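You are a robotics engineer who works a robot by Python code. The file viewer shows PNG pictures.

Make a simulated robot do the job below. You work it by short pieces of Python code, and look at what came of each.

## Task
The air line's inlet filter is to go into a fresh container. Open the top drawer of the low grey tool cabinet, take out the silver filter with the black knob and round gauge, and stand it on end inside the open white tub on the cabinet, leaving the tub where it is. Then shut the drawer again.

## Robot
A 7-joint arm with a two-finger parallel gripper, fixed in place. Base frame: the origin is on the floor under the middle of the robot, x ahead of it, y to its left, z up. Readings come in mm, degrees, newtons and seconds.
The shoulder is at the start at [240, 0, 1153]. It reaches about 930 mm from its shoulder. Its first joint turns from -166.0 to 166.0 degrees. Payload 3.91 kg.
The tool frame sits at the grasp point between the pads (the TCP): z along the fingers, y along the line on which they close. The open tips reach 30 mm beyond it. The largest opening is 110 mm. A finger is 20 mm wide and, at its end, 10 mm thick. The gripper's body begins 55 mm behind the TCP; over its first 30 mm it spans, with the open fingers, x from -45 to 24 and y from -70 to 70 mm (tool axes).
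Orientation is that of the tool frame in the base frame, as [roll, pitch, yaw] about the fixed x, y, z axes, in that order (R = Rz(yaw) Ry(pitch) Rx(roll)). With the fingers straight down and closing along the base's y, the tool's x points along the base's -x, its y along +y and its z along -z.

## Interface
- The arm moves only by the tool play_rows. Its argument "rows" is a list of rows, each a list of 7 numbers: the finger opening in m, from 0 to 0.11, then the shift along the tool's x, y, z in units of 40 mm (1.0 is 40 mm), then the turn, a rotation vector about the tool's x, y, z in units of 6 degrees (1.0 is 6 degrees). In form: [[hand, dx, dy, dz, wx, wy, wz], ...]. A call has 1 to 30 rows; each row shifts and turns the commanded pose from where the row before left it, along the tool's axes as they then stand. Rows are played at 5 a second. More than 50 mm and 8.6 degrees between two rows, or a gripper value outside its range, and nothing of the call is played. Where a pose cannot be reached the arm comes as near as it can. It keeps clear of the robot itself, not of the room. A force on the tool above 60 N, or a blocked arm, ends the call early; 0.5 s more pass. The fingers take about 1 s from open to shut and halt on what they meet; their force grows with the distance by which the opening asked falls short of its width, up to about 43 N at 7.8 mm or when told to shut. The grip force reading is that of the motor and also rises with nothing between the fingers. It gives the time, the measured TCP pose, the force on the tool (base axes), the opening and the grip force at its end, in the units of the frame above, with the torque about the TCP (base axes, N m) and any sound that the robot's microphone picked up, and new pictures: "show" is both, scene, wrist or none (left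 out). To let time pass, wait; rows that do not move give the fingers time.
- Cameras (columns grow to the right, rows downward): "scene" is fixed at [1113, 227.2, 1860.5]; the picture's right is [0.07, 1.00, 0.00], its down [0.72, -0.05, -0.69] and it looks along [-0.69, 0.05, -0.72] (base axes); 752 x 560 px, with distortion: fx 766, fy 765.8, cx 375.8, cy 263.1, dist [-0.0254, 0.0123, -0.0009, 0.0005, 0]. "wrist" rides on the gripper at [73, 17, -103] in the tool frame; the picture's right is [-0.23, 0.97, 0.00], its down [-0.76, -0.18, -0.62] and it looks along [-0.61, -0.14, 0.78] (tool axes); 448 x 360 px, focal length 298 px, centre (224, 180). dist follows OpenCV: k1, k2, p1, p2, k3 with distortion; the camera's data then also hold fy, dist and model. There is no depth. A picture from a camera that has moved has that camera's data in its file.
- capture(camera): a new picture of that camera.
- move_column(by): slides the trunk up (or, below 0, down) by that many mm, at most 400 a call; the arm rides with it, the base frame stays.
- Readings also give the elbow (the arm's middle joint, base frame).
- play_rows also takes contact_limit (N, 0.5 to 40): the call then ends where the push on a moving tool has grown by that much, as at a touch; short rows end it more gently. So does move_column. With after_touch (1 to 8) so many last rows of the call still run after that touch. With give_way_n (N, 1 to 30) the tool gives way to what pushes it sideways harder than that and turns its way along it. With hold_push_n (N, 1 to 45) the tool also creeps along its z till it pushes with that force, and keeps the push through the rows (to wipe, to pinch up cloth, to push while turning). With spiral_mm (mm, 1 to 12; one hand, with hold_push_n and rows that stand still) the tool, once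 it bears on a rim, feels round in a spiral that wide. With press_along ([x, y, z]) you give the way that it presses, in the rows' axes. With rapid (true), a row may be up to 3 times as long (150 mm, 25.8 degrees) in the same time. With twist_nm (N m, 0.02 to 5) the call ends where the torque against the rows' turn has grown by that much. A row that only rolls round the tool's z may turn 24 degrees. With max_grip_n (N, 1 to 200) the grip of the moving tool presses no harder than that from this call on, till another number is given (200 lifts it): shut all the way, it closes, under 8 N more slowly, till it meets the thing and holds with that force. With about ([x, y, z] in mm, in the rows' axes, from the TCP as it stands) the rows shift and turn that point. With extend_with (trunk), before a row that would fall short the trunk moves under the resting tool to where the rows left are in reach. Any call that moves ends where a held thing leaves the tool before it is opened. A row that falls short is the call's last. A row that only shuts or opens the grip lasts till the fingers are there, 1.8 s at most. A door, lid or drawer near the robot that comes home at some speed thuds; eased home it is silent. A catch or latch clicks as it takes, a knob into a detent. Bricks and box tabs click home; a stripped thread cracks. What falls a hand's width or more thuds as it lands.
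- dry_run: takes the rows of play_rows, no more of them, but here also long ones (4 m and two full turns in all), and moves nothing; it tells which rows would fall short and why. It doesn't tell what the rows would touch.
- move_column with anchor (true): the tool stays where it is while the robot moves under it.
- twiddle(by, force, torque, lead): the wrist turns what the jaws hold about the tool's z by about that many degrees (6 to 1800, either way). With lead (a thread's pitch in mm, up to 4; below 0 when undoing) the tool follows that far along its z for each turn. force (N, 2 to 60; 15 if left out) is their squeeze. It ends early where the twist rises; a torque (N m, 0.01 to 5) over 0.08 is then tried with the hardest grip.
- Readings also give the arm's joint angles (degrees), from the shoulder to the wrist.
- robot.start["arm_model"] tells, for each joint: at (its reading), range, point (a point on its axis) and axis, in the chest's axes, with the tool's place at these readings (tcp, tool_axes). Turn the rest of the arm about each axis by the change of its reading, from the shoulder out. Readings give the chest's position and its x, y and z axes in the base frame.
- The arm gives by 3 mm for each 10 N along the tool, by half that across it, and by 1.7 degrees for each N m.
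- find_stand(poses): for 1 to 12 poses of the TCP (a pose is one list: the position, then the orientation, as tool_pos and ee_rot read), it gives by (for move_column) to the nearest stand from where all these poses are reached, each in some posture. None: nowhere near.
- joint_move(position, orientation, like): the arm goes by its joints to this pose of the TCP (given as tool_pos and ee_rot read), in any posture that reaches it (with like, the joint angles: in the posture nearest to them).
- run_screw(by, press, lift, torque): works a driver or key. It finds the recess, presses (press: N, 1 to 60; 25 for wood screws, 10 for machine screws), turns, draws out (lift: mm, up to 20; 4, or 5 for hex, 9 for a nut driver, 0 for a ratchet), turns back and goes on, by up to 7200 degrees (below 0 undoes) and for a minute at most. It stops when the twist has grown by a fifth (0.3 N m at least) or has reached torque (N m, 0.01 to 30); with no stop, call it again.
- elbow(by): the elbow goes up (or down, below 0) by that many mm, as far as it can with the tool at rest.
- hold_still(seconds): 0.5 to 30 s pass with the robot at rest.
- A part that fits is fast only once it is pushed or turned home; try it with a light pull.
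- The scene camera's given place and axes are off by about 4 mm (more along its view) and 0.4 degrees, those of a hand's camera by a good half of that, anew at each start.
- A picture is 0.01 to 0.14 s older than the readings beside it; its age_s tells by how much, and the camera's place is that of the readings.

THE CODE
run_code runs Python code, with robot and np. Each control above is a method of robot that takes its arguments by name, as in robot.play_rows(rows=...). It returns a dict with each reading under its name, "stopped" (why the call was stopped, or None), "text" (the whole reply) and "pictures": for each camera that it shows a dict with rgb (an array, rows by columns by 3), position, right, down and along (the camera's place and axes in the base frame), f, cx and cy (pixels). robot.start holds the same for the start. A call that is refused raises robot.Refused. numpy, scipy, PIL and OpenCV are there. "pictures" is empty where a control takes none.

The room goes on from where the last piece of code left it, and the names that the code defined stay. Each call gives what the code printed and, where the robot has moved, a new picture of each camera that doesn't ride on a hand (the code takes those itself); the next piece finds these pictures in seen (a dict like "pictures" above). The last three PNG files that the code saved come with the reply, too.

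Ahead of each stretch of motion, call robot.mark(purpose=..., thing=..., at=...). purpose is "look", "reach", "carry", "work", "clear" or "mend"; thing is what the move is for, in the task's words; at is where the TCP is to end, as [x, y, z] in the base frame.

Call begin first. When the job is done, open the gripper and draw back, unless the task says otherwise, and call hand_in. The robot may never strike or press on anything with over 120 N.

Request:
begin()

```text
The code runs in /workdir/runs/start0.
time: 0.0
tool_pos: [461.3, -21.3, 1316.7]
ee_rot: [-180.0, -0.1, -180.0]
contact_force: [-0.4, -0.2, 0.1]
wrist_torque: [-0.01, 0.0, 0.02]
width: 110.1
grip_force: 0.1
joint angles: [-69.0, 117.4, 35.3, 117.9, 34.6, 115.2, 103.4]
elbow: [369.4, 278.3, 1345.8]
trunk travel left (down, up): [-668.0, 15.0]
chest position: [140.2, -0.4, 1152.4]
chest axes: [[1.0, -0.0002, 0.0], [0.0002, 1.0, 0.0], [0.0, 0.0, 1.0]]
at 0 s; pictures: scene
```

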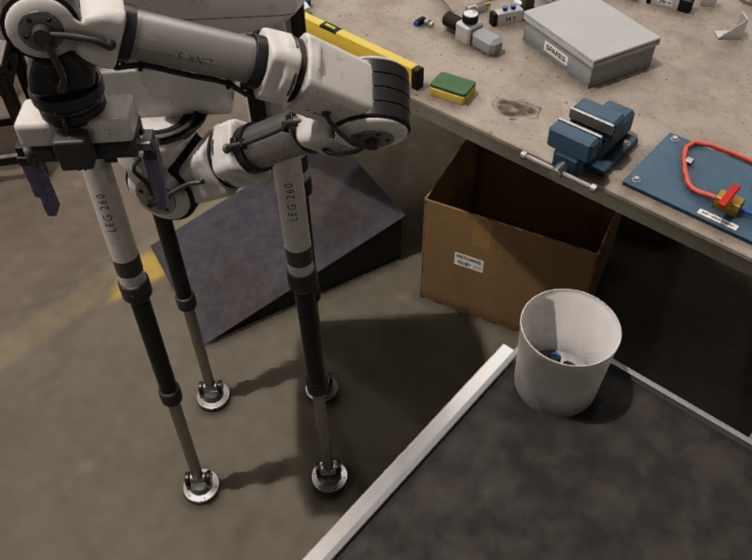

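```python
from PIL import Image
import json
print({k:v for k,v in robot.start.items() if k not in('pictures','text')})
s=robot.capture(camera='scene'); w=robot.capture(camera='wrist')
S0=s['pictures']['scene']; W0=w['pictures']['wrist']
for p in (S0,W0): print({k:v for k,v in p.items() if k!='rgb'})
Image.fromarray(S0['rgb']).resize((1504,1120),Image.LANCZOS).save('s0.png')
Image.fromarray(W0['rgb']).resize((1344,1080),Image.LANCZOS).save('w0.png')
```

```text
{'stopped': None, 'time': 0.0, 'tool_pos': [461.3, -21.3, 1316.7], 'ee_rot': [-180.0, -0.1, -180.0], 'contact_force': [-0.4, -0.2, 0.1], 'wrist_torque': [-0.01, 0.0, 0.02], 'width': 110.1, 'grip_force': 0.1, 'joint angles': [-69.0, 117.4, 35.3, 117.9, 34.6, 115.2, 103.4], 'elbow': [369.4, 278.3, 1345.8], 'trunk travel left (down, up)': [-668.0, 15.0], 'chest position': [140.2, -0.4, 1152.4], 'chest axes': [[1.0, -0.0002, 0.0], [0.0002, 1.0, 0.0], [0.0, 0.0, 1.0]], 'arm_model': {'at': [-69.03, 117.35, 35.34, 117.91, 34.59, 115.16, 103.42], 'range': [[-164.0, 164.0], [-66.0, 124.0], [-147.0, 147.0], [2.0, 147.0], [-164.0, 164.0], [-115.0, 115.0], [-172.0, 172.0]], 'point': [[100.0, 0.0, 100.0], [100.0, 0.0, 0.0], [134.3, 89.6, 49.6], [228.8, 278.9, 191.0], [269.6, 194.1, 266.3], [321.0, -21.4, 370.3], [321.0, -21.4, 300.3]], 'axis': [[0.0, 0.0, -1.0], [0.9338, -0.3579, 0.0], [0.3179, 0.8293, 0.4595], [0.8568, -0.0438, -0.5138], [0.21, -0.8804, 0.4252], [0.9727, 0.232, 0.0001], [0.0001, 0.0, -1.0]], 'slides': [False, False, False, False, False, False, False], 'tcp': [321.0, -21.4, 165.3], 'tool_axes': [[-1.0, 0.0001, -0.0001], [0.0001, 1.0, 0.0], [0.0001, 0.0, -1.0]]}}
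{'position': array([1113. ,  227.2, 1860.5]), 'right': array([0.075 , 0.9972, 0.    ]), 'down': array([ 0.7191, -0.0541, -0.6928]), 'along': array([-0.6909,  0.0519, -0.7211]), 'f': 766.0, 'cx': 375.8, 'cy': 263.1, 'fy': 765.8, 'dist': array([-0.0254,  0.0123, -0.0009,  0.0005,  0.    ]), 'model': 'radial', 'age_s': 0.048}
{'position': array([ 386.6,   -6.7, 1420. ]), 'right': array([ 2.286e-01,  9.735e-01, -2.000e-04]), 'down': array([ 0.7628, -0.1789,  0.6214]), 'along': array([ 0.6048, -0.1422, -0.7835]), 'f': 298.3, 'cx': 224.0, 'cy': 180.0, 'age_s': 0.027}
at 0 s; pictures: s0.png, w0.png
```

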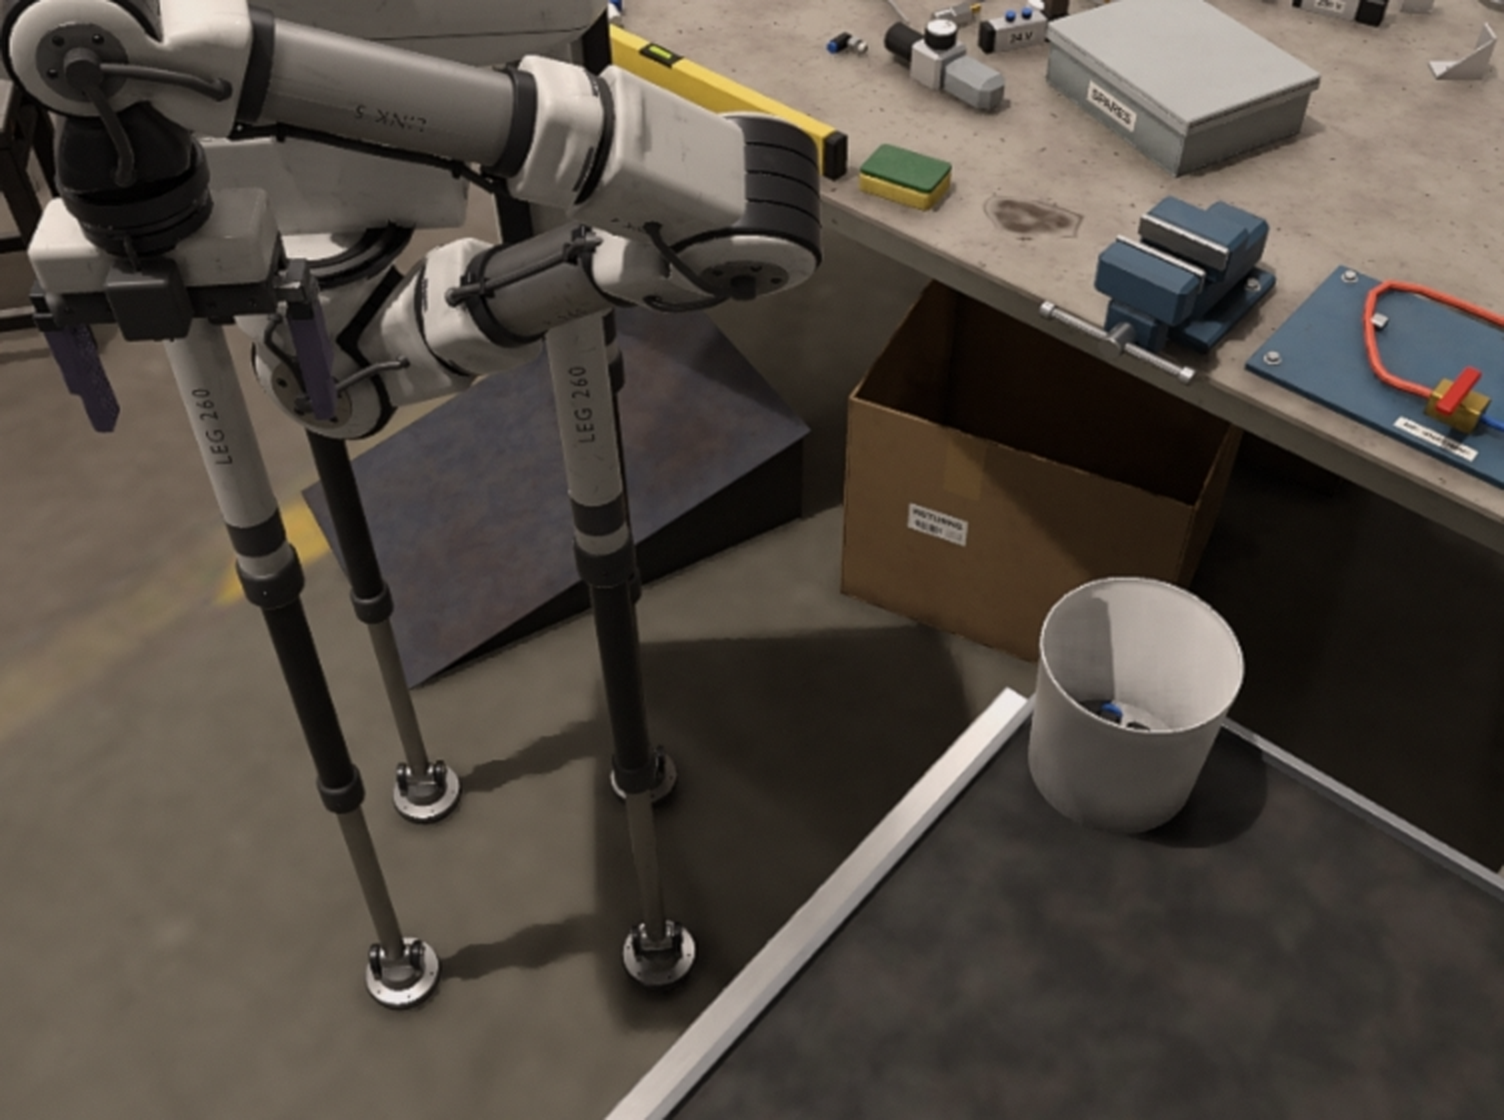

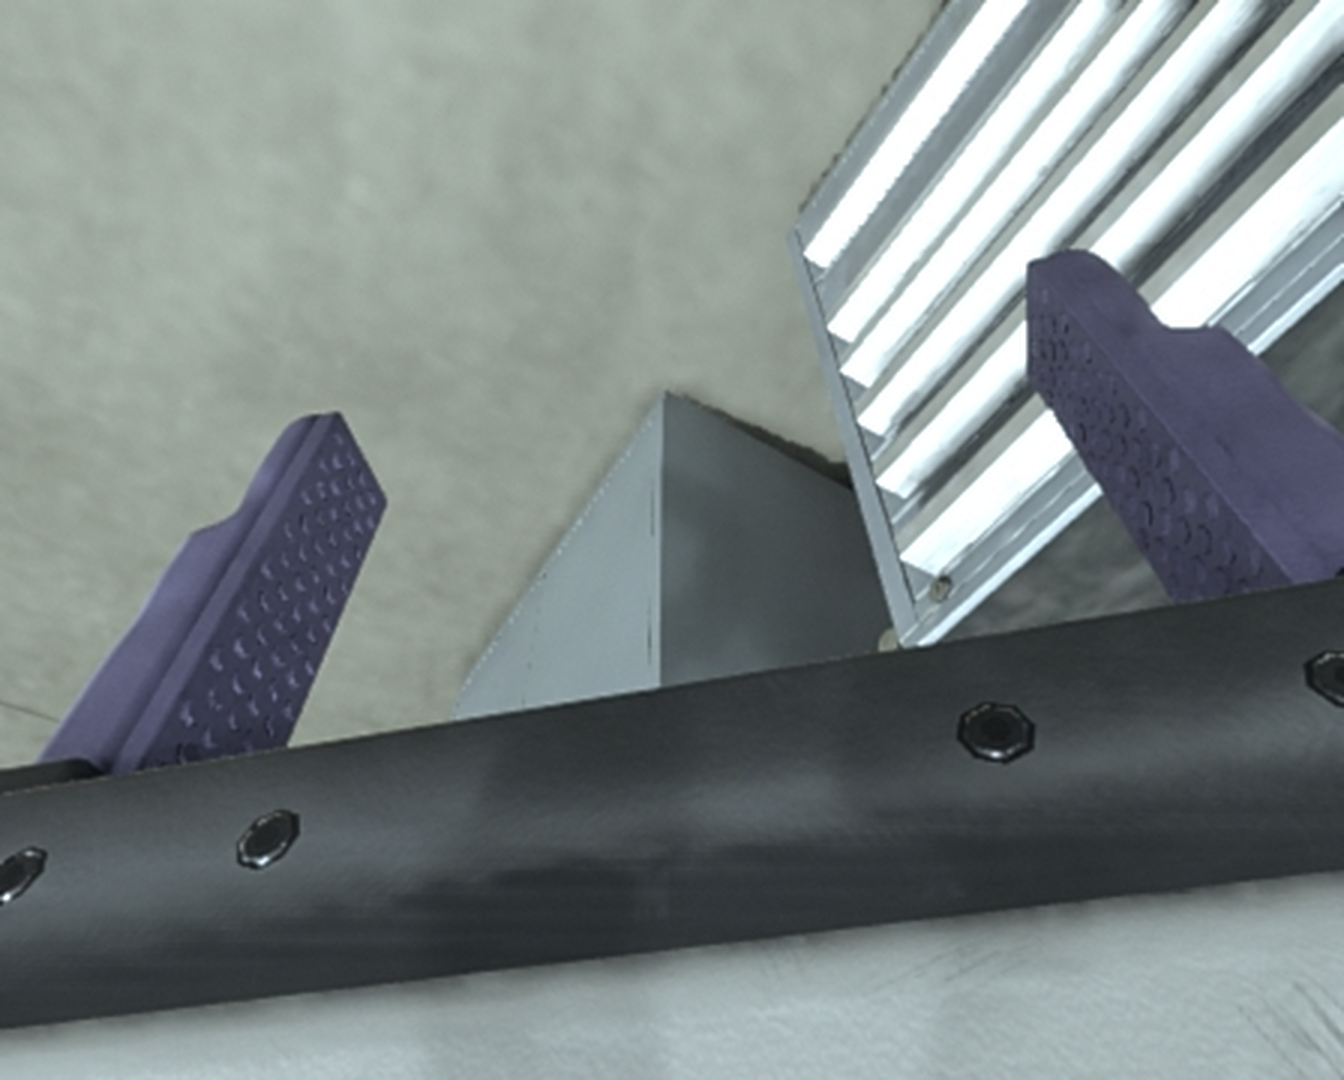

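```python
import cv2
from scipy.spatial.transform import Rotation as Rot, Slerp
np.set_printoptions(precision=3,suppress=True)
def ray(p,u,v):
    K=np.array([[p['f'],0,p['cx']],[0,p.get('fy',p['f']),p['cy']],[0,0,1.]])
    d=np.array(p.get('dist',np.zeros(5)),float)
    x,y=cv2.undistortPoints(np.array([[[u,v]]],float),K,d)[0,0]
    r=x*np.array(p['right'])+y*np.array(p['down'])+np.array(p['along'])
    return np.array(p['position'],float), r/np.linalg.norm(r)
def atz(p,u,v,z):
    o,r=ray(p,u,v); return o+r*(z-o[2])/r[2]
def onplane(p,u,v,P,n):
    o,r=ray(p,u,v); return o+r*np.dot(P-o,n)/np.dot(r,n)
def proj(p,X):
    X=np.atleast_2d(np.array(X,float))-np.array(p['position'])
    C=np.stack([X@p['right'],X@p['down'],X@p['along']],1)
    K=np.array([[p['f'],0,p['cx']],[0,p.get('fy',p['f']),p['cy']],[0,0,1.]])
    return cv2.projectPoints(C,np.zeros(3),np.zeros(3),K,np.array(p.get('dist',np.zeros(5)),float))[0][:,0]
def tri(obs):
    A=np.zeros((3,3));b=np.zeros(3)
    for p,u,v in obs:
        o,r=ray(p,u,v);M=np.eye(3)-np.outer(r,r);A+=M;b+=M@o
    X=np.linalg.solve(A,b)
    return X,[proj(p,X)[0]-[u,v] for p,u,v in obs]
from PIL import ImageDraw
def crop(p,box,k,name,gamma=1.0,grid=20,marks=None):
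    im=p['rgb'] if isinstance(p,dict) else p
    x0,y0,x1,y1=box
    a=(255*(im[y0:y1,x0:x1]/255.)**gamma).astype(np.uint8)
    I=Image.fromarray(a).resize(((x1-x0)*k,(y1-y0)*k),Image.BICUBIC)
    d=ImageDraw.Draw(I)
    if grid:
        for x in range((x0//grid+1)*grid,x1,grid):
            X=(x-x0+.5)*k; d.line([X,0,X,8],fill=(255,255,0)); d.text((X+2,8),str(x),fill=(255,255,0))
            for y in range((y0//grid+1)*grid,y1,grid):
                Y=(y-y0+.5)*k; d.ellipse([X-1,Y-1,X+1,Y+1],fill=(255,60,60))
        for y in range((y0//grid+1)*grid,y1,grid):
            Y=(y-y0+.5)*k; d.line([0,Y,8,Y],fill=(255,255,0)); d.text((10,Y-5),str(y),fill=(255,255,0))
    if marks is not None:
        for u,v in marks:
            X=(u-x0+.5)*k;Y=(v-y0+.5)*k; d.ellipse([X-2,Y-2,X+2,Y+2],fill=(0,255,0))
    I.save(name)
crop(W0,(240,0,448,230),5,'a.png',gamma=1.8)
crop(S0,(470,270,660,440),7,'b.png',gamma=0.8)
Image.fromarray(W0['rgb'][::-1,::-1]).resize((1344,1080),Image.LANCZOS).save('c.png')
```

```text
at 0 s; pictures: a.png, b.png, c.png
```

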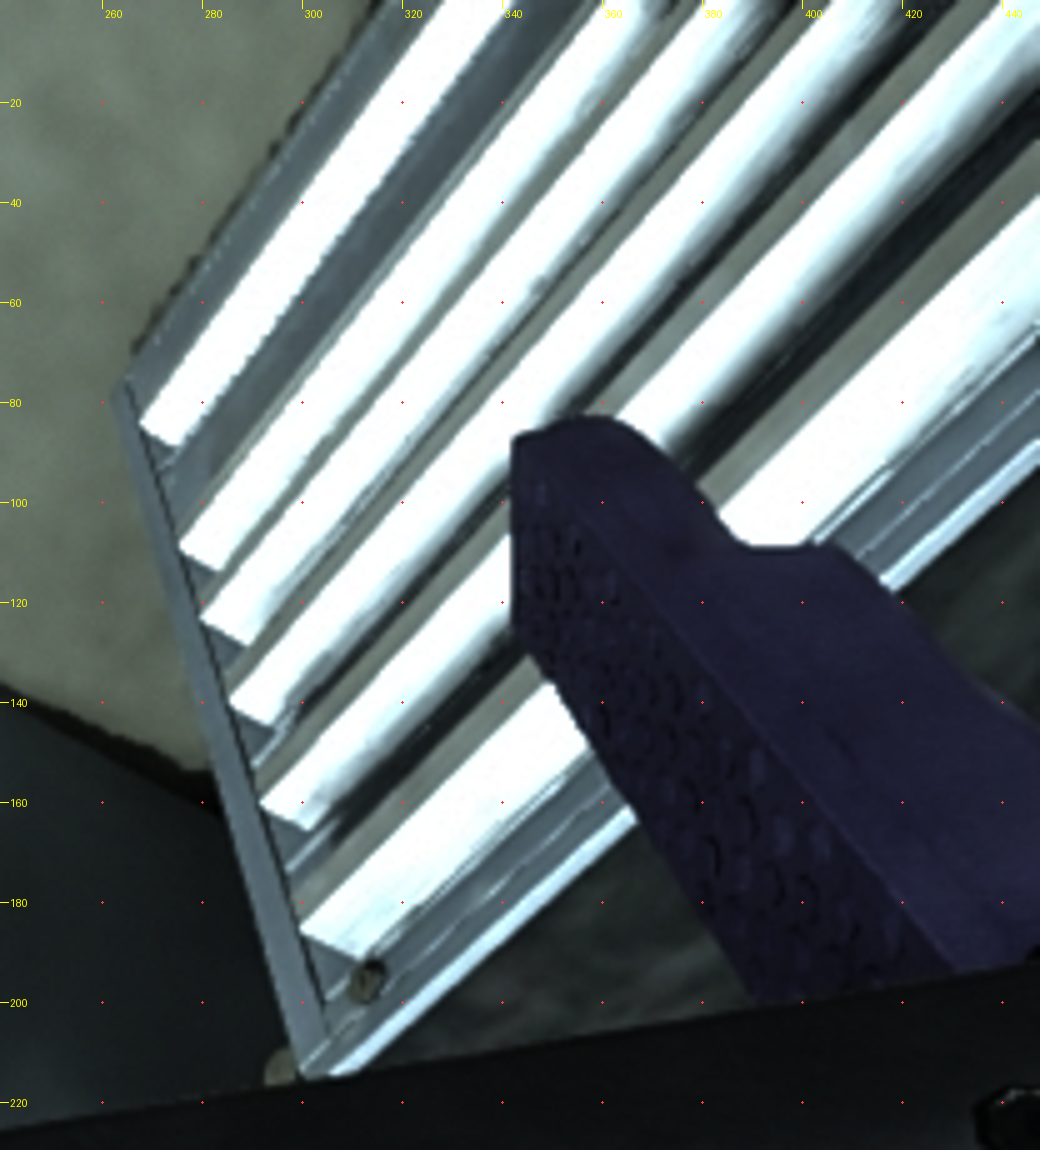

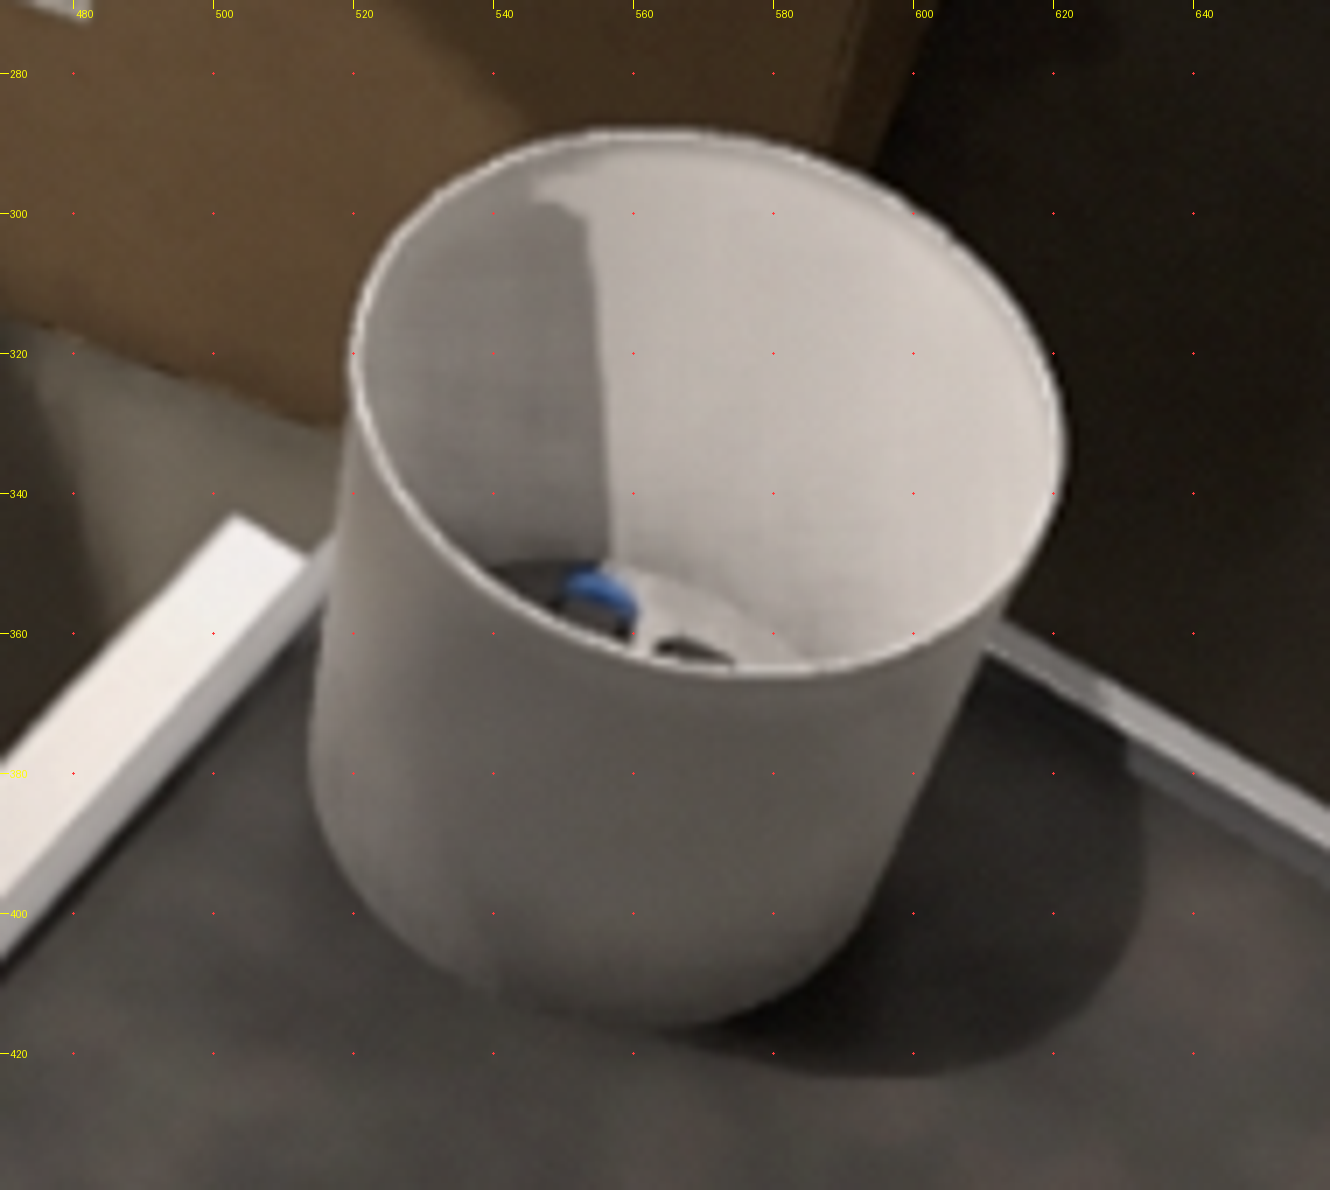

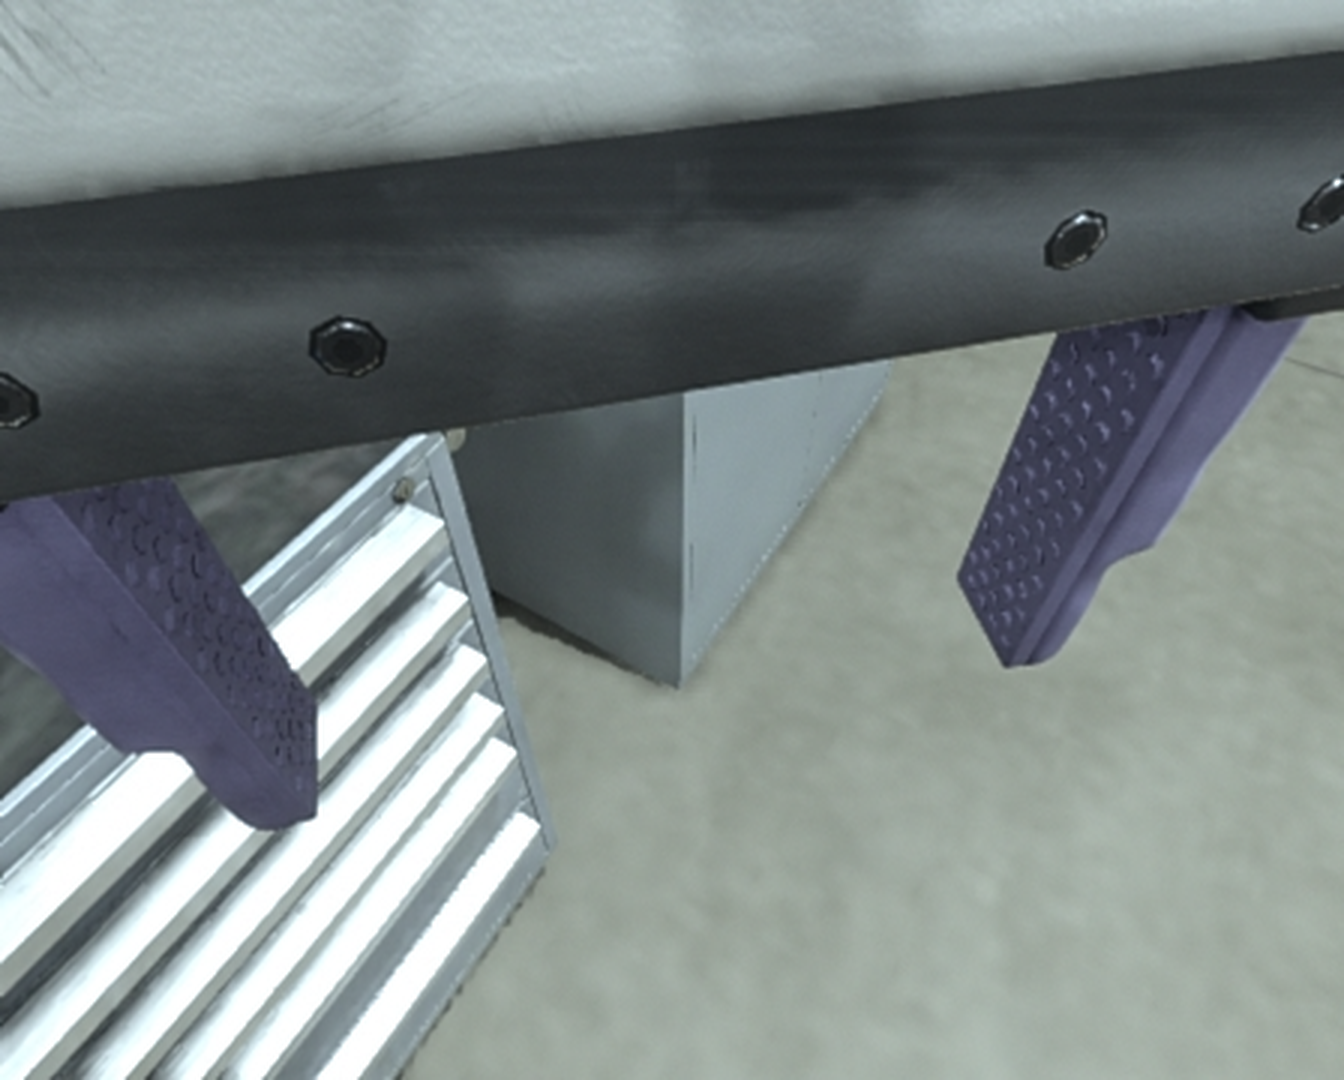

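```python
crop(S0,(290,330,530,560),5,'a.png')
print(atz(W0,262.5,78,0),atz(W0,315,0,0))
def plane_of(p,a,b):
    o,r1=ray(p,*a);_,r2=ray(p,*b);n=np.cross(r1,r2);return o,n/np.linalg.norm(n)
# rail outer edge
g=S0['rgb'].astype(float).mean(2)
for v in (360,400,450,500,550):
    u0=int(503-(v-343)*0.92); print(v,u0-8,g[v,u0-8:u0+40].round().astype(int))
```

```text
[919.06  56.91   0.  ] [649.204 315.327   0.   ]
360 479 [ 27  27  29  29  30  32  41  72 132 191 221 229 230 230 231 231 230 230
 231 230 232 231 232 232 227 194 152 146 151 148 143 134 104  63  46  48
  56 115 122 119 116 112 108 105 100  98  94  92]
400 442 [ 29  27  28  27  27  26  27  54 117 182 203 203 202 202 203 203 204 206
 208 208 208 209 207 211 209 198 169 145 144 145 142 139 129  98  52  19
  16  28  43  48  49  48  48  49  51  53  52  54]
450 396 [ 38  37  38  37  36  34  38  71 128 155 152 149 148 149 150 151 153 153
 155 157 156 157 157 158 158 156 146 140 138 138 137 137 138 126  78  31
  15  19  27  40  47  47  50  48  50  49  53  53]
500 350 [ 38  36  36  37  33  39  72 130 172 173 168 166 166 167 168 166 168 167
 166 167 167 165 168 168 166 163 155 146 142 141 139 140 139 137 113  63
  24  17  18  30  44  49  50  51  52  52  54  56]
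550 304 [ 91  91  92  91  91 106 141 179 198 199 196 197 196 195 195 196 193 193
 192 190 189 190 191 188 188 187 174 148 142 142 146 146 142 140 131  94
  46  23  23  26  40  55  58  59  58  61  61  62]
at 0 s; pictures: a.png
```

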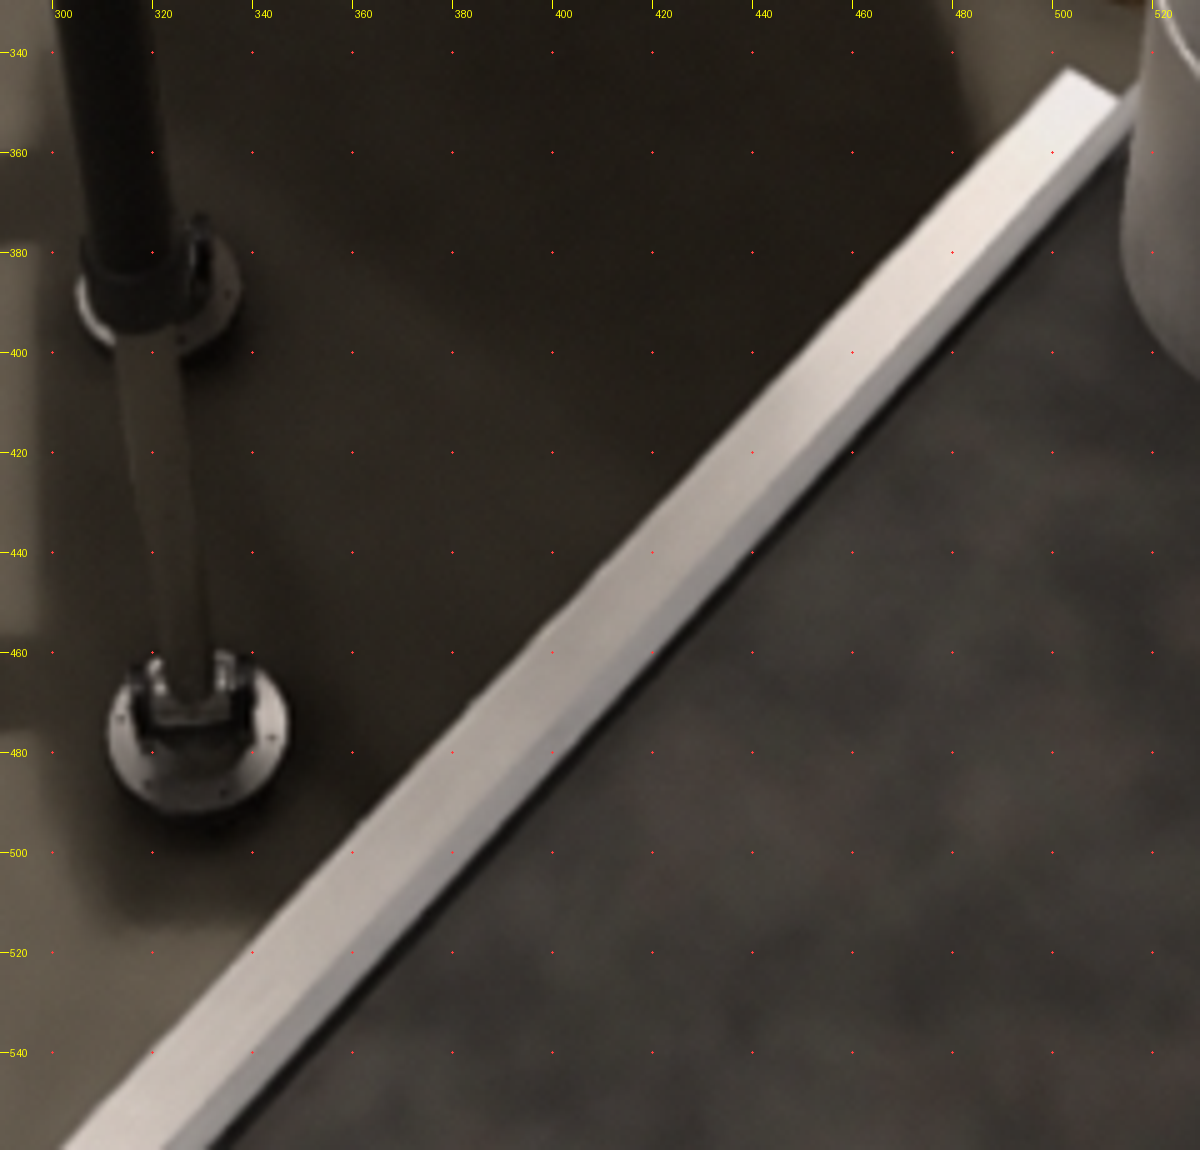

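```python
def line2(pl1,pl2):
    d=np.cross(pl1[1],pl2[1]);d/=np.linalg.norm(d)
    A=np.array([pl1[1],pl2[1],[1,0,0]]);b=[pl1[1]@pl1[0],pl2[1]@pl2[0],700]
    return np.linalg.solve(A,b),d
rail_s=plane_of(S0,(487,360),(310,550)); 
rail_w=plane_of(W0,(299.5,185.5),(447,38.5))
print('rail top outer',line2(rail_s,rail_w))
rimo_s=plane_of(S0,(504.1,360),(330.3,550)); rimi_s=plane_of(S0,(511.3,360),(339.2,550))
rimo_w=plane_of(W0,(305,214),(447,87)); rimi_w=plane_of(W0,(310,214.5),(447,92))
print('rim outer',line2(rimo_s,rimo_w)); print('rim inner',line2(rimi_s,rimi_w))
for z in (740,760,780,800,820,840):
    print(z,atz(S0,503,343,z),atz(S0,310,550,z),atz(W0,299.5,185.5,z),atz(W0,447,38.5,z))
```

```text
rail top outer (array([700.   , 180.417, 922.615]), array([-0.71 ,  0.704,  0.003]))
rim outer (array([700.   , 227.326, 965.64 ]), array([-0.708,  0.706,  0.009]))
rim inner (array([700.   , 238.728, 965.728]), array([-0.71 ,  0.704,  0.002]))
740 [261.046 526.55  740.   ] [626.03 164.93 740.  ] [982.605  82.161 740.   ] [647.56  416.038 740.   ]
760 [276.253 521.207 760.   ] [634.722 166.041 760.   ] [965.076  79.547 760.   ] [639.884 403.604 760.   ]
780 [291.459 515.864 780.   ] [643.414 167.153 780.   ] [947.546  76.934 780.   ] [632.209 391.171 780.   ]
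800 [306.666 510.521 800.   ] [652.106 168.264 800.   ] [930.017  74.32  800.   ] [624.534 378.738 800.   ]
820 [321.873 505.178 820.   ] [660.798 169.376 820.   ] [912.487  71.706 820.   ] [616.859 366.304 820.   ]
840 [337.079 499.835 840.   ] [669.49  170.487 840.   ] [894.958  69.093 840.   ] [609.183 353.871 840.   ]
at 0 s; pictures: none, as the robot has not moved
```

```python
ea=np.array([-0.7098,0.7044,0]); ea/=np.linalg.norm(ea)   # along rail to the left
ed=np.array([ea[1],-ea[0],0])  # into cabinet
ez=np.array([0,0,1.])
Cm=np.stack([ed,ea,ez])   # base->cab (d,s,z)
def cab(P): return Cm@np.array(P,float)
def base(c): return Cm.T@np.array(c,float)
print(ed,np.linalg.det(Cm))
print('rail ends',cab(atz(S0,503,343,922.6)),cab(atz(W0,299.5,185.5,922.6)),'inner',cab(atz(W0,312,191.5,922.6)),cab(atz(W0,447,62,922.6)))
Pr=np.array([700,180.4,922.6])
print('lip bottom',cab(onplane(W0,447,27.5,Pr,ed)),cab(onplane(W0,298,179,Pr,ed)),cab(onplane(W0,378,96,Pr,ed)))
print('2nd rail',cab(onplane(W0,291.5,160,Pr,ed)),'3rd',cab(onplane(W0,285.5,140.5,Pr,ed)),cab(onplane(W0,280,123.5,Pr,ed)),cab(onplane(W0,275.5,109.5,Pr,ed)))
print('rim corner',cab(atz(W0,303,215.5,965.6)))
for uv in ((200,487),(328,476),(212,395),(322,387)): P=atz(S0,*uv,10);print('foot',P,cab(P))
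print('shoulder',cab([240,0,1153]))
# tub rim
rim=[(519.8,320),(523,309),(531,298),(545,290.5),(563,288.3),(580,290.6),(600,299.3),(612,311),(619.5,324),(621,334),(618,346),(610,356),(597,363),(580,366),(560,363.3),(545,356.5),(533,347),(524,335)]
bot=[(513.5,380),(516,390),(522,399),(531,406.5),(545,413.5),(563,416.5),(573,415),(584,410),(591,403)]
def circ(P):
    P=np.array(P)[:,:2];A=np.c_[2*P,np.ones(len(P))];x=np.linalg.lstsq(A,(P**2).sum(1),rcond=None)[0];r=np.sqrt(x[2]+x[0]**2+x[1]**2);return x[:2],r,np.std(np.linalg.norm(P-x[:2],axis=1))
for z in (950,955,960,965): print('bot',z,circ([atz(S0,*uv,z) for uv in bot]))
for z in (1070,1080,1090,1100,1110): print('rim',z,circ([atz(S0,*uv,z) for uv in rim]))
crop(S0,(400,0,530,80),10,'a.png')
for z in (850,900,950): print(z,np.linalg.norm(atz(S0,445,18,z)-atz(S0,497,46,z)))
```

```text
[0.704 0.71  0.   ] 1.0
rail ends [620.798  52.703 922.6  ] [ 620.794 -542.789  922.6  ] inner [ 655.385 -541.551  922.6  ] [ 653.96  -218.295  922.6  ]
lip bottom [ 621.129 -183.67   902.371] [ 621.129 -541.692  900.875] [ 621.129 -317.922  898.103]
2nd rail [ 621.129 -543.198  825.018] 3rd [ 621.129 -542.986  734.257] [ 621.129 -543.67   637.703] [ 621.129 -544.233  543.274]
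rim corner [ 651.503 -580.259  965.6  ]
foot [ 118.28  -160.791   10.   ] [ -30.813 -197.217   10.   ]
foot [110.86  175.363  10.   ] [202.563  44.837  10.   ]
foot [-169.687 -149.675   10.   ] [-225.768   15.013   10.   ]
foot [-174.226  167.248   10.   ] [ -4.012 241.475  10.   ]
shoulder [ 169.056 -170.352 1153.   ]
bot 950 (array([494.842, 531.358]), np.float64(59.01409710460615), np.float64(0.2997745218245755))
bot 955 (array([498.237, 529.688]), np.float64(58.69002188709555), np.float64(0.2981283135774623))
bot 960 (array([501.631, 528.017]), np.float64(58.36594666958719), np.float64(0.29648210533032754))
bot 965 (array([505.026, 526.347]), np.float64(58.04187145208362), np.float64(0.2948358970832092))
rim 1070 (array([489.371, 533.326]), np.float64(66.24464836042442), np.float64(0.3687413600875135))
rim 1080 (array([497.26 , 529.453]), np.float64(65.40663889350249), np.float64(0.3640767002508565))
rim 1090 (array([505.149, 525.58 ]), np.float64(64.56862942657493), np.float64(0.35941204041419306))
rim 1100 (array([513.038, 521.708]), np.float64(63.73061995965432), np.float64(0.354747380577541))
rim 1110 (array([520.927, 517.835]), np.float64(62.89261049272612), np.float64(0.3500827207408723))
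850 187.0221098620625
900 177.7681707298476
950 168.51423159763303
at 0 s; pictures: a.png
```

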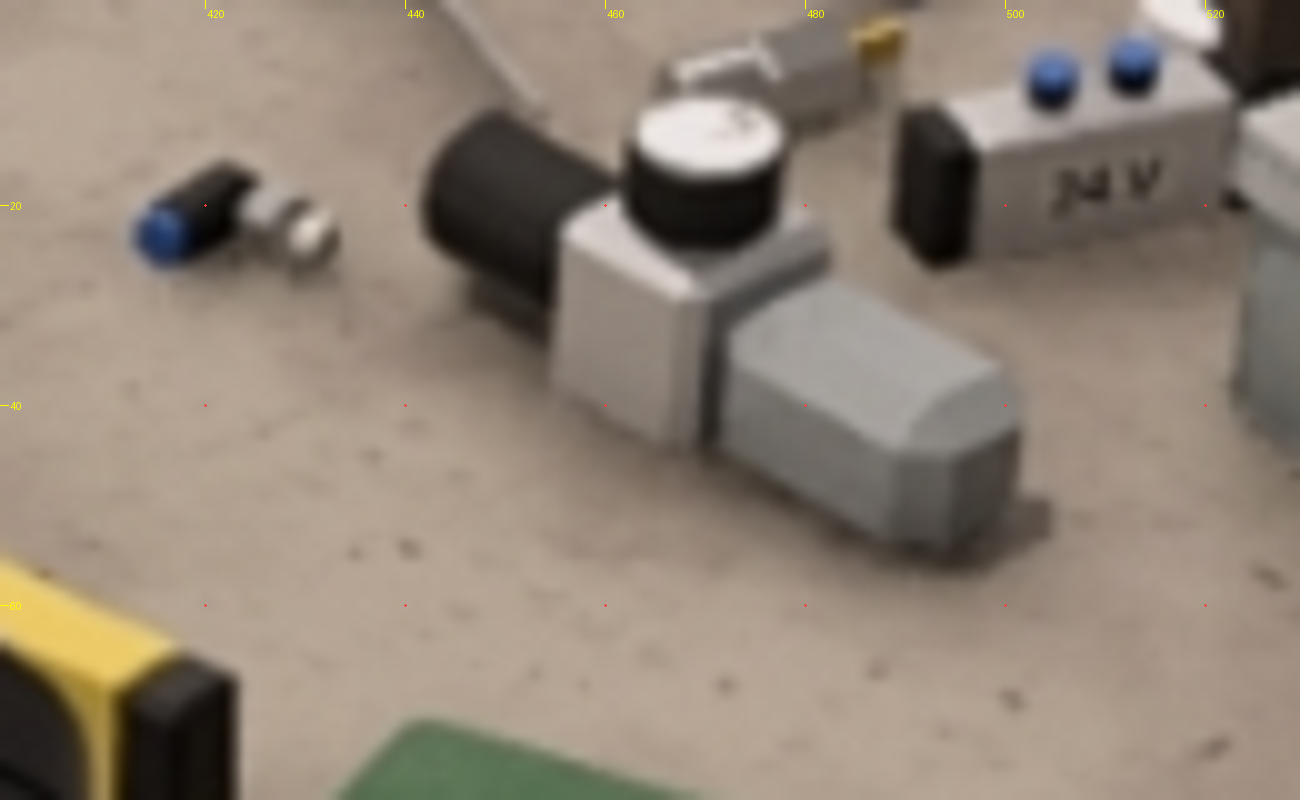

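```python
AM=robot.start['arm_model']
AX=np.array(AM['axis'],float);AX/=np.linalg.norm(AX,axis=1)[:,None];PT=np.array(AM['point']);Q0=np.array(AM['at']);QR=np.array(AM['range'])
def fk(q,chest=np.array([140.2,-0.4,1152.4])):
    R=np.eye(3);t=np.zeros(3);pts=[]
    for i in range(7):
        pts.append(R@PT[i]+t+chest)
        Ri=Rot.from_rotvec(AX[i]*np.radians(q[i]-Q0[i])).as_matrix()
        t=R@(PT[i]-Ri@PT[i])+t;R=R@Ri
    return R@np.array(AM['tcp'])+t+chest,R@np.array(AM['tool_axes']).T,np.array(pts)
from scipy.optimize import least_squares
def ik(P,R,q0,chest=np.array([140.2,-0.4,1152.4]),w=0.02):
    def f(q):
        p,r,_=fk(q,chest);return np.r_[p-P,300*Rot.from_matrix(r@R.T).as_rotvec(),w*(q-q0)]
    s=least_squares(f,np.clip(q0,QR[:,0]+.1,QR[:,1]-.1),bounds=(QR[:,0],QR[:,1]));return s.x,np.linalg.norm(s.fun[:6])
last=robot.start
def pose(r=None):
    r=r or last
    return np.array(r['tool_pos'],float),Rot.from_euler('xyz',r['ee_rot'],degrees=True).as_matrix()
def frame(z,y):
    z=np.array(z,float);z/=np.linalg.norm(z);y=np.array(y,float);y-=z*(y@z);y/=np.linalg.norm(y);return np.stack([np.cross(y,z),y,z],1)
def torows(P,R,seq):
    rows=[]
    for p,r,h in seq:
        d=R.T@(p-P)/40;w=np.degrees(Rot.from_matrix(R.T@r).as_rotvec())/6
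        rows.append([float(np.clip(h/1000,0,0.11)),*map(float,d),*map(float,w)]);P,R=p,r
    return rows
def path(P,R,h,wps,step=40,ang=7,smooth=2,ease=True):
    # polyline through the waypoints, corners rounded, eased ends
    Ps=[P]+[np.array(w[0],float) for w in wps];Rs=[R]+[w[1] for w in wps];Hs=[h]+[w[2] for w in wps]
    T=[0]
    for i in range(1,len(Ps)):
        T.append(T[-1]+max(np.linalg.norm(Ps[i]-Ps[i-1])/step,np.degrees(Rot.from_matrix(Rs[i-1].T@Rs[i]).magnitude())/ang,0.05))
    T=np.array(T);sl=Slerp(T,Rot.from_matrix(np.array(Rs)))
    n=int(np.ceil(T[-1]+smooth));out=[]
    for k in range(1,n+1):
        t=k*(T[-1]+smooth)/n
        ts=np.clip(np.linspace(t-smooth,t,15),0,T[-1])
        p=np.array([np.interp(ts,T,np.array(Ps)[:,j]).mean() for j in range(3)])
        out.append((p,sl(ts).mean().as_matrix(),np.interp(ts,T,Hs).mean()))
    return out
def show(r):
    global last
    last=r
    print({k:r.get(k) for k in ('stopped','time','tool_pos','ee_rot','contact_force','wrist_torque','width','grip_force','joint angles','elbow','chest position')})
    print('cab pos',cab(r['tool_pos']),'cab force',cab(r['contact_force']))
    t=r['text'];print([l for l in t.split('\n') if not l.split(':')[0] in ('time','tool_pos','ee_rot','contact_force','wrist_torque','width','grip_force','joint angles','elbow','chest position','chest axes','trunk travel left (down, up)')])
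print(proj(S0,[[111,175,900],[111,175,700],[111,175,500]]))
P,R=pose()
for sg in (1,-1):
  for s_ in (-245,-330,-400):
    Rg=frame(ed,sg*ez)
    print('---',sg,s_,np.degrees(Rot.from_matrix(R.T@Rg).magnitude()))
    seq=[(base([540,s_,915]),Rg,60),(base([616,s_,912]),Rg,60),(base([466,s_,912]),Rg,60),(base([396,s_,912]),Rg,60),(base([316,s_,912]),Rg,60),(base([270,s_,912]),Rg,60)]
    print(robot.dry_run(rows=torows(P,R,seq))['text'])
    q=Q0.copy()
    for p,r,h in path(P,R,110,seq[:1]): q,e=ik(p,r,q)
    for p,r,h in seq:
        q,e=ik(p,r,q);print(q.round(),round(e,1),fk(q)[2][3].round())
```

```text
[[305.328 234.136]
 [311.997 306.361]
 [317.539 366.053]]
--- 1 -245 98.37865244834309
would fall short: row 1, 2, 3, 4, 5, 6 (row 1: joint 4 at its end (1 is at the shoulder); short by 296.0 mm and 61.0 degrees; no clear posture reaches the last pose from here; it does with the tool turned by [0.0, 0.0, 30.0] degrees about the base axes; with extend_with the robot looks for a place from which the rows are in reach)
[-54. 113. 147. 145. 164. 115. 112.] 71.0 [ 459.  264. 1267.]
[-54. 112. 147. 135. 164. 111. 115.] 67.7 [ 460.  267. 1258.]
[-52. 111. 147. 147. 164. 115. 112.] 106.3 [ 467.  263. 1253.]
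[  5. 108. 147. 147.  91. 115.  61.] 129.8 [ 589.  -48. 1236.]
[ 30.  89. 147. 147.  69. 115.  30.] 70.2 [ 542. -197. 1115.]
[ 34.  85. 147. 147.  67. 115.  26.] 29.4 [ 524. -216. 1090.]
--- 1 -330 98.37865244834309
would fall short: row 1, 2, 3, 4, 5, 6 (row 1: joint 4 at its end (1 is at the shoulder); short by 261.0 mm and 55.0 degrees; another posture of the arm reaches the last pose; with extend_with the robot looks for a place from which the rows are in reach)
[-44. 110. 147. 138. 164. 115. 113.] 45.6 [ 503.  230. 1245.]
[-45. 108. 147. 129. 164. 113. 115.] 29.9 [ 504.  234. 1233.]
[-26. 116. 147. 145. 136. 115.  96.] 80.3 [ 549.  132. 1286.]
[  0. 115. 147. 147. 103. 115.  74.] 84.4 [ 579.  -20. 1277.]
[ 23. 105. 147. 146.  81. 115.  52.] 53.4 [ 559. -158. 1216.]
[ 32. 100. 147. 143.  74. 115.  47.] 27.8 [ 536. -207. 1184.]
--- 1 -400 98.37865244834309
would fall short: row 1, 2, 3, 4, 5, 6 (row 1: joint 4 at its end (1 is at the shoulder); short by 210.0 mm and 44.0 degrees; another posture of the arm reaches the last pose; with extend_with the robot looks for a place from which the rows are in reach)
[-30. 110. 147. 131. 151. 115. 109.] 31.5 [ 552.  158. 1245.]
[-38. 105. 147. 122. 164. 113. 117.] 1.0 [ 534.  201. 1217.]
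[-16. 114. 147. 136. 130. 115.  96.] 57.4 [ 574.   73. 1271.]
[  2. 115. 147. 139. 108. 115.  82.] 62.3 [ 579.  -29. 1275.]
[ 21. 110. 147. 139.  88. 115.  68.] 45.9 [ 559. -142. 1249.]
[ 30. 107. 147. 136.  80. 115.  63.] 29.9 [ 536. -194. 1229.]
--- -1 -245 148.81667439870864
would fall short: row 1, 2, 3, 4, 5, 6 (row 1: joint 4 at its end (1 is at the shoulder); short by 339.0 mm and 106.0 degrees; no clear posture reaches the last pose from here; it does with the tool turned by [0.0, 0.0, 30.0] degrees about the base axes; with extend_with the robot looks for a place from which the rows are in reach)
[-164.   35.  126.  144.  164.   37.   75.] 136.4 [ 67.  79. 845.]
[-164.   22.  126.  131.  164.   30.   86.] 105.6 [140.  58. 810.]
[-164.   46.  129.  147.  164.   33.   68.] 171.7 [ 16.  93. 885.]
[-164.   56.  133.  147.  164.   22.   65.] 213.6 [-27. 103. 931.]
[-164.   70.  141.  147.  164.    5.   65.] 262.6 [ -69.  111. 1003.]
[-164.   81.  147.  147.   93.  -27.  138.] 247.4 [ -92.  115. 1069.]
--- -1 -330 148.81667439870864
would fall short: row 1, 2, 3, 4, 5, 6 (row 1: joint 4 at its end (1 is at the shoulder); short by 326.0 mm and 105.0 degrees; the last pose is in reach with the trunk moved by -450.0 mm; with extend_with the robot looks for a place from which the rows are in reach)
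[-44. 110. 147. 138. 164. 115. -67.] 45.6 [ 503.  230. 1245.]
[-45. 108. 147. 129. 164. 113. -65.] 29.9 [ 504.  234. 1233.]
[-26. 116. 147. 145. 136. 115. -84.] 80.3 [ 549.  132. 1286.]
[   0.  115.  147.  147.  103.  115. -106.] 84.4 [ 579.  -20. 1277.]
[  23.  105.  147.  146.   81.  115. -128.] 53.4 [ 559. -158. 1216.]
[  32.  100.  147.  143.   74.  115. -133.] 27.8 [ 536. -207. 1184.]
--- -1 -400 148.81667439870864
would fall short: row 1, 2, 3, 4, 5, 6 (row 1: joint 4 at its end (1 is at the shoulder); short by 322.0 mm and 103.0 degrees; the last pose is in reach with the trunk moved by -50.0 mm; with extend_with the robot looks for a place from which the rows are in reach)
[-30. 110. 147. 131. 151. 115. -71.] 31.5 [ 552.  158. 1245.]
[-38. 105. 147. 122. 164. 113. -63.] 1.0 [ 534.  201. 1217.]
[-16. 114. 147. 136. 130. 115. -84.] 57.5 [ 574.   73. 1271.]
[  2. 115. 147. 139. 108. 115. -98.] 62.3 [ 579.  -29. 1275.]
[  21.  110.  147.  139.   88.  115. -112.] 45.9 [ 559. -142. 1249.]
[  30.  107.  147.  136.   80.  115. -117.] 29.9 [ 536. -194. 1229.]
at 0 s; pictures: scene
```

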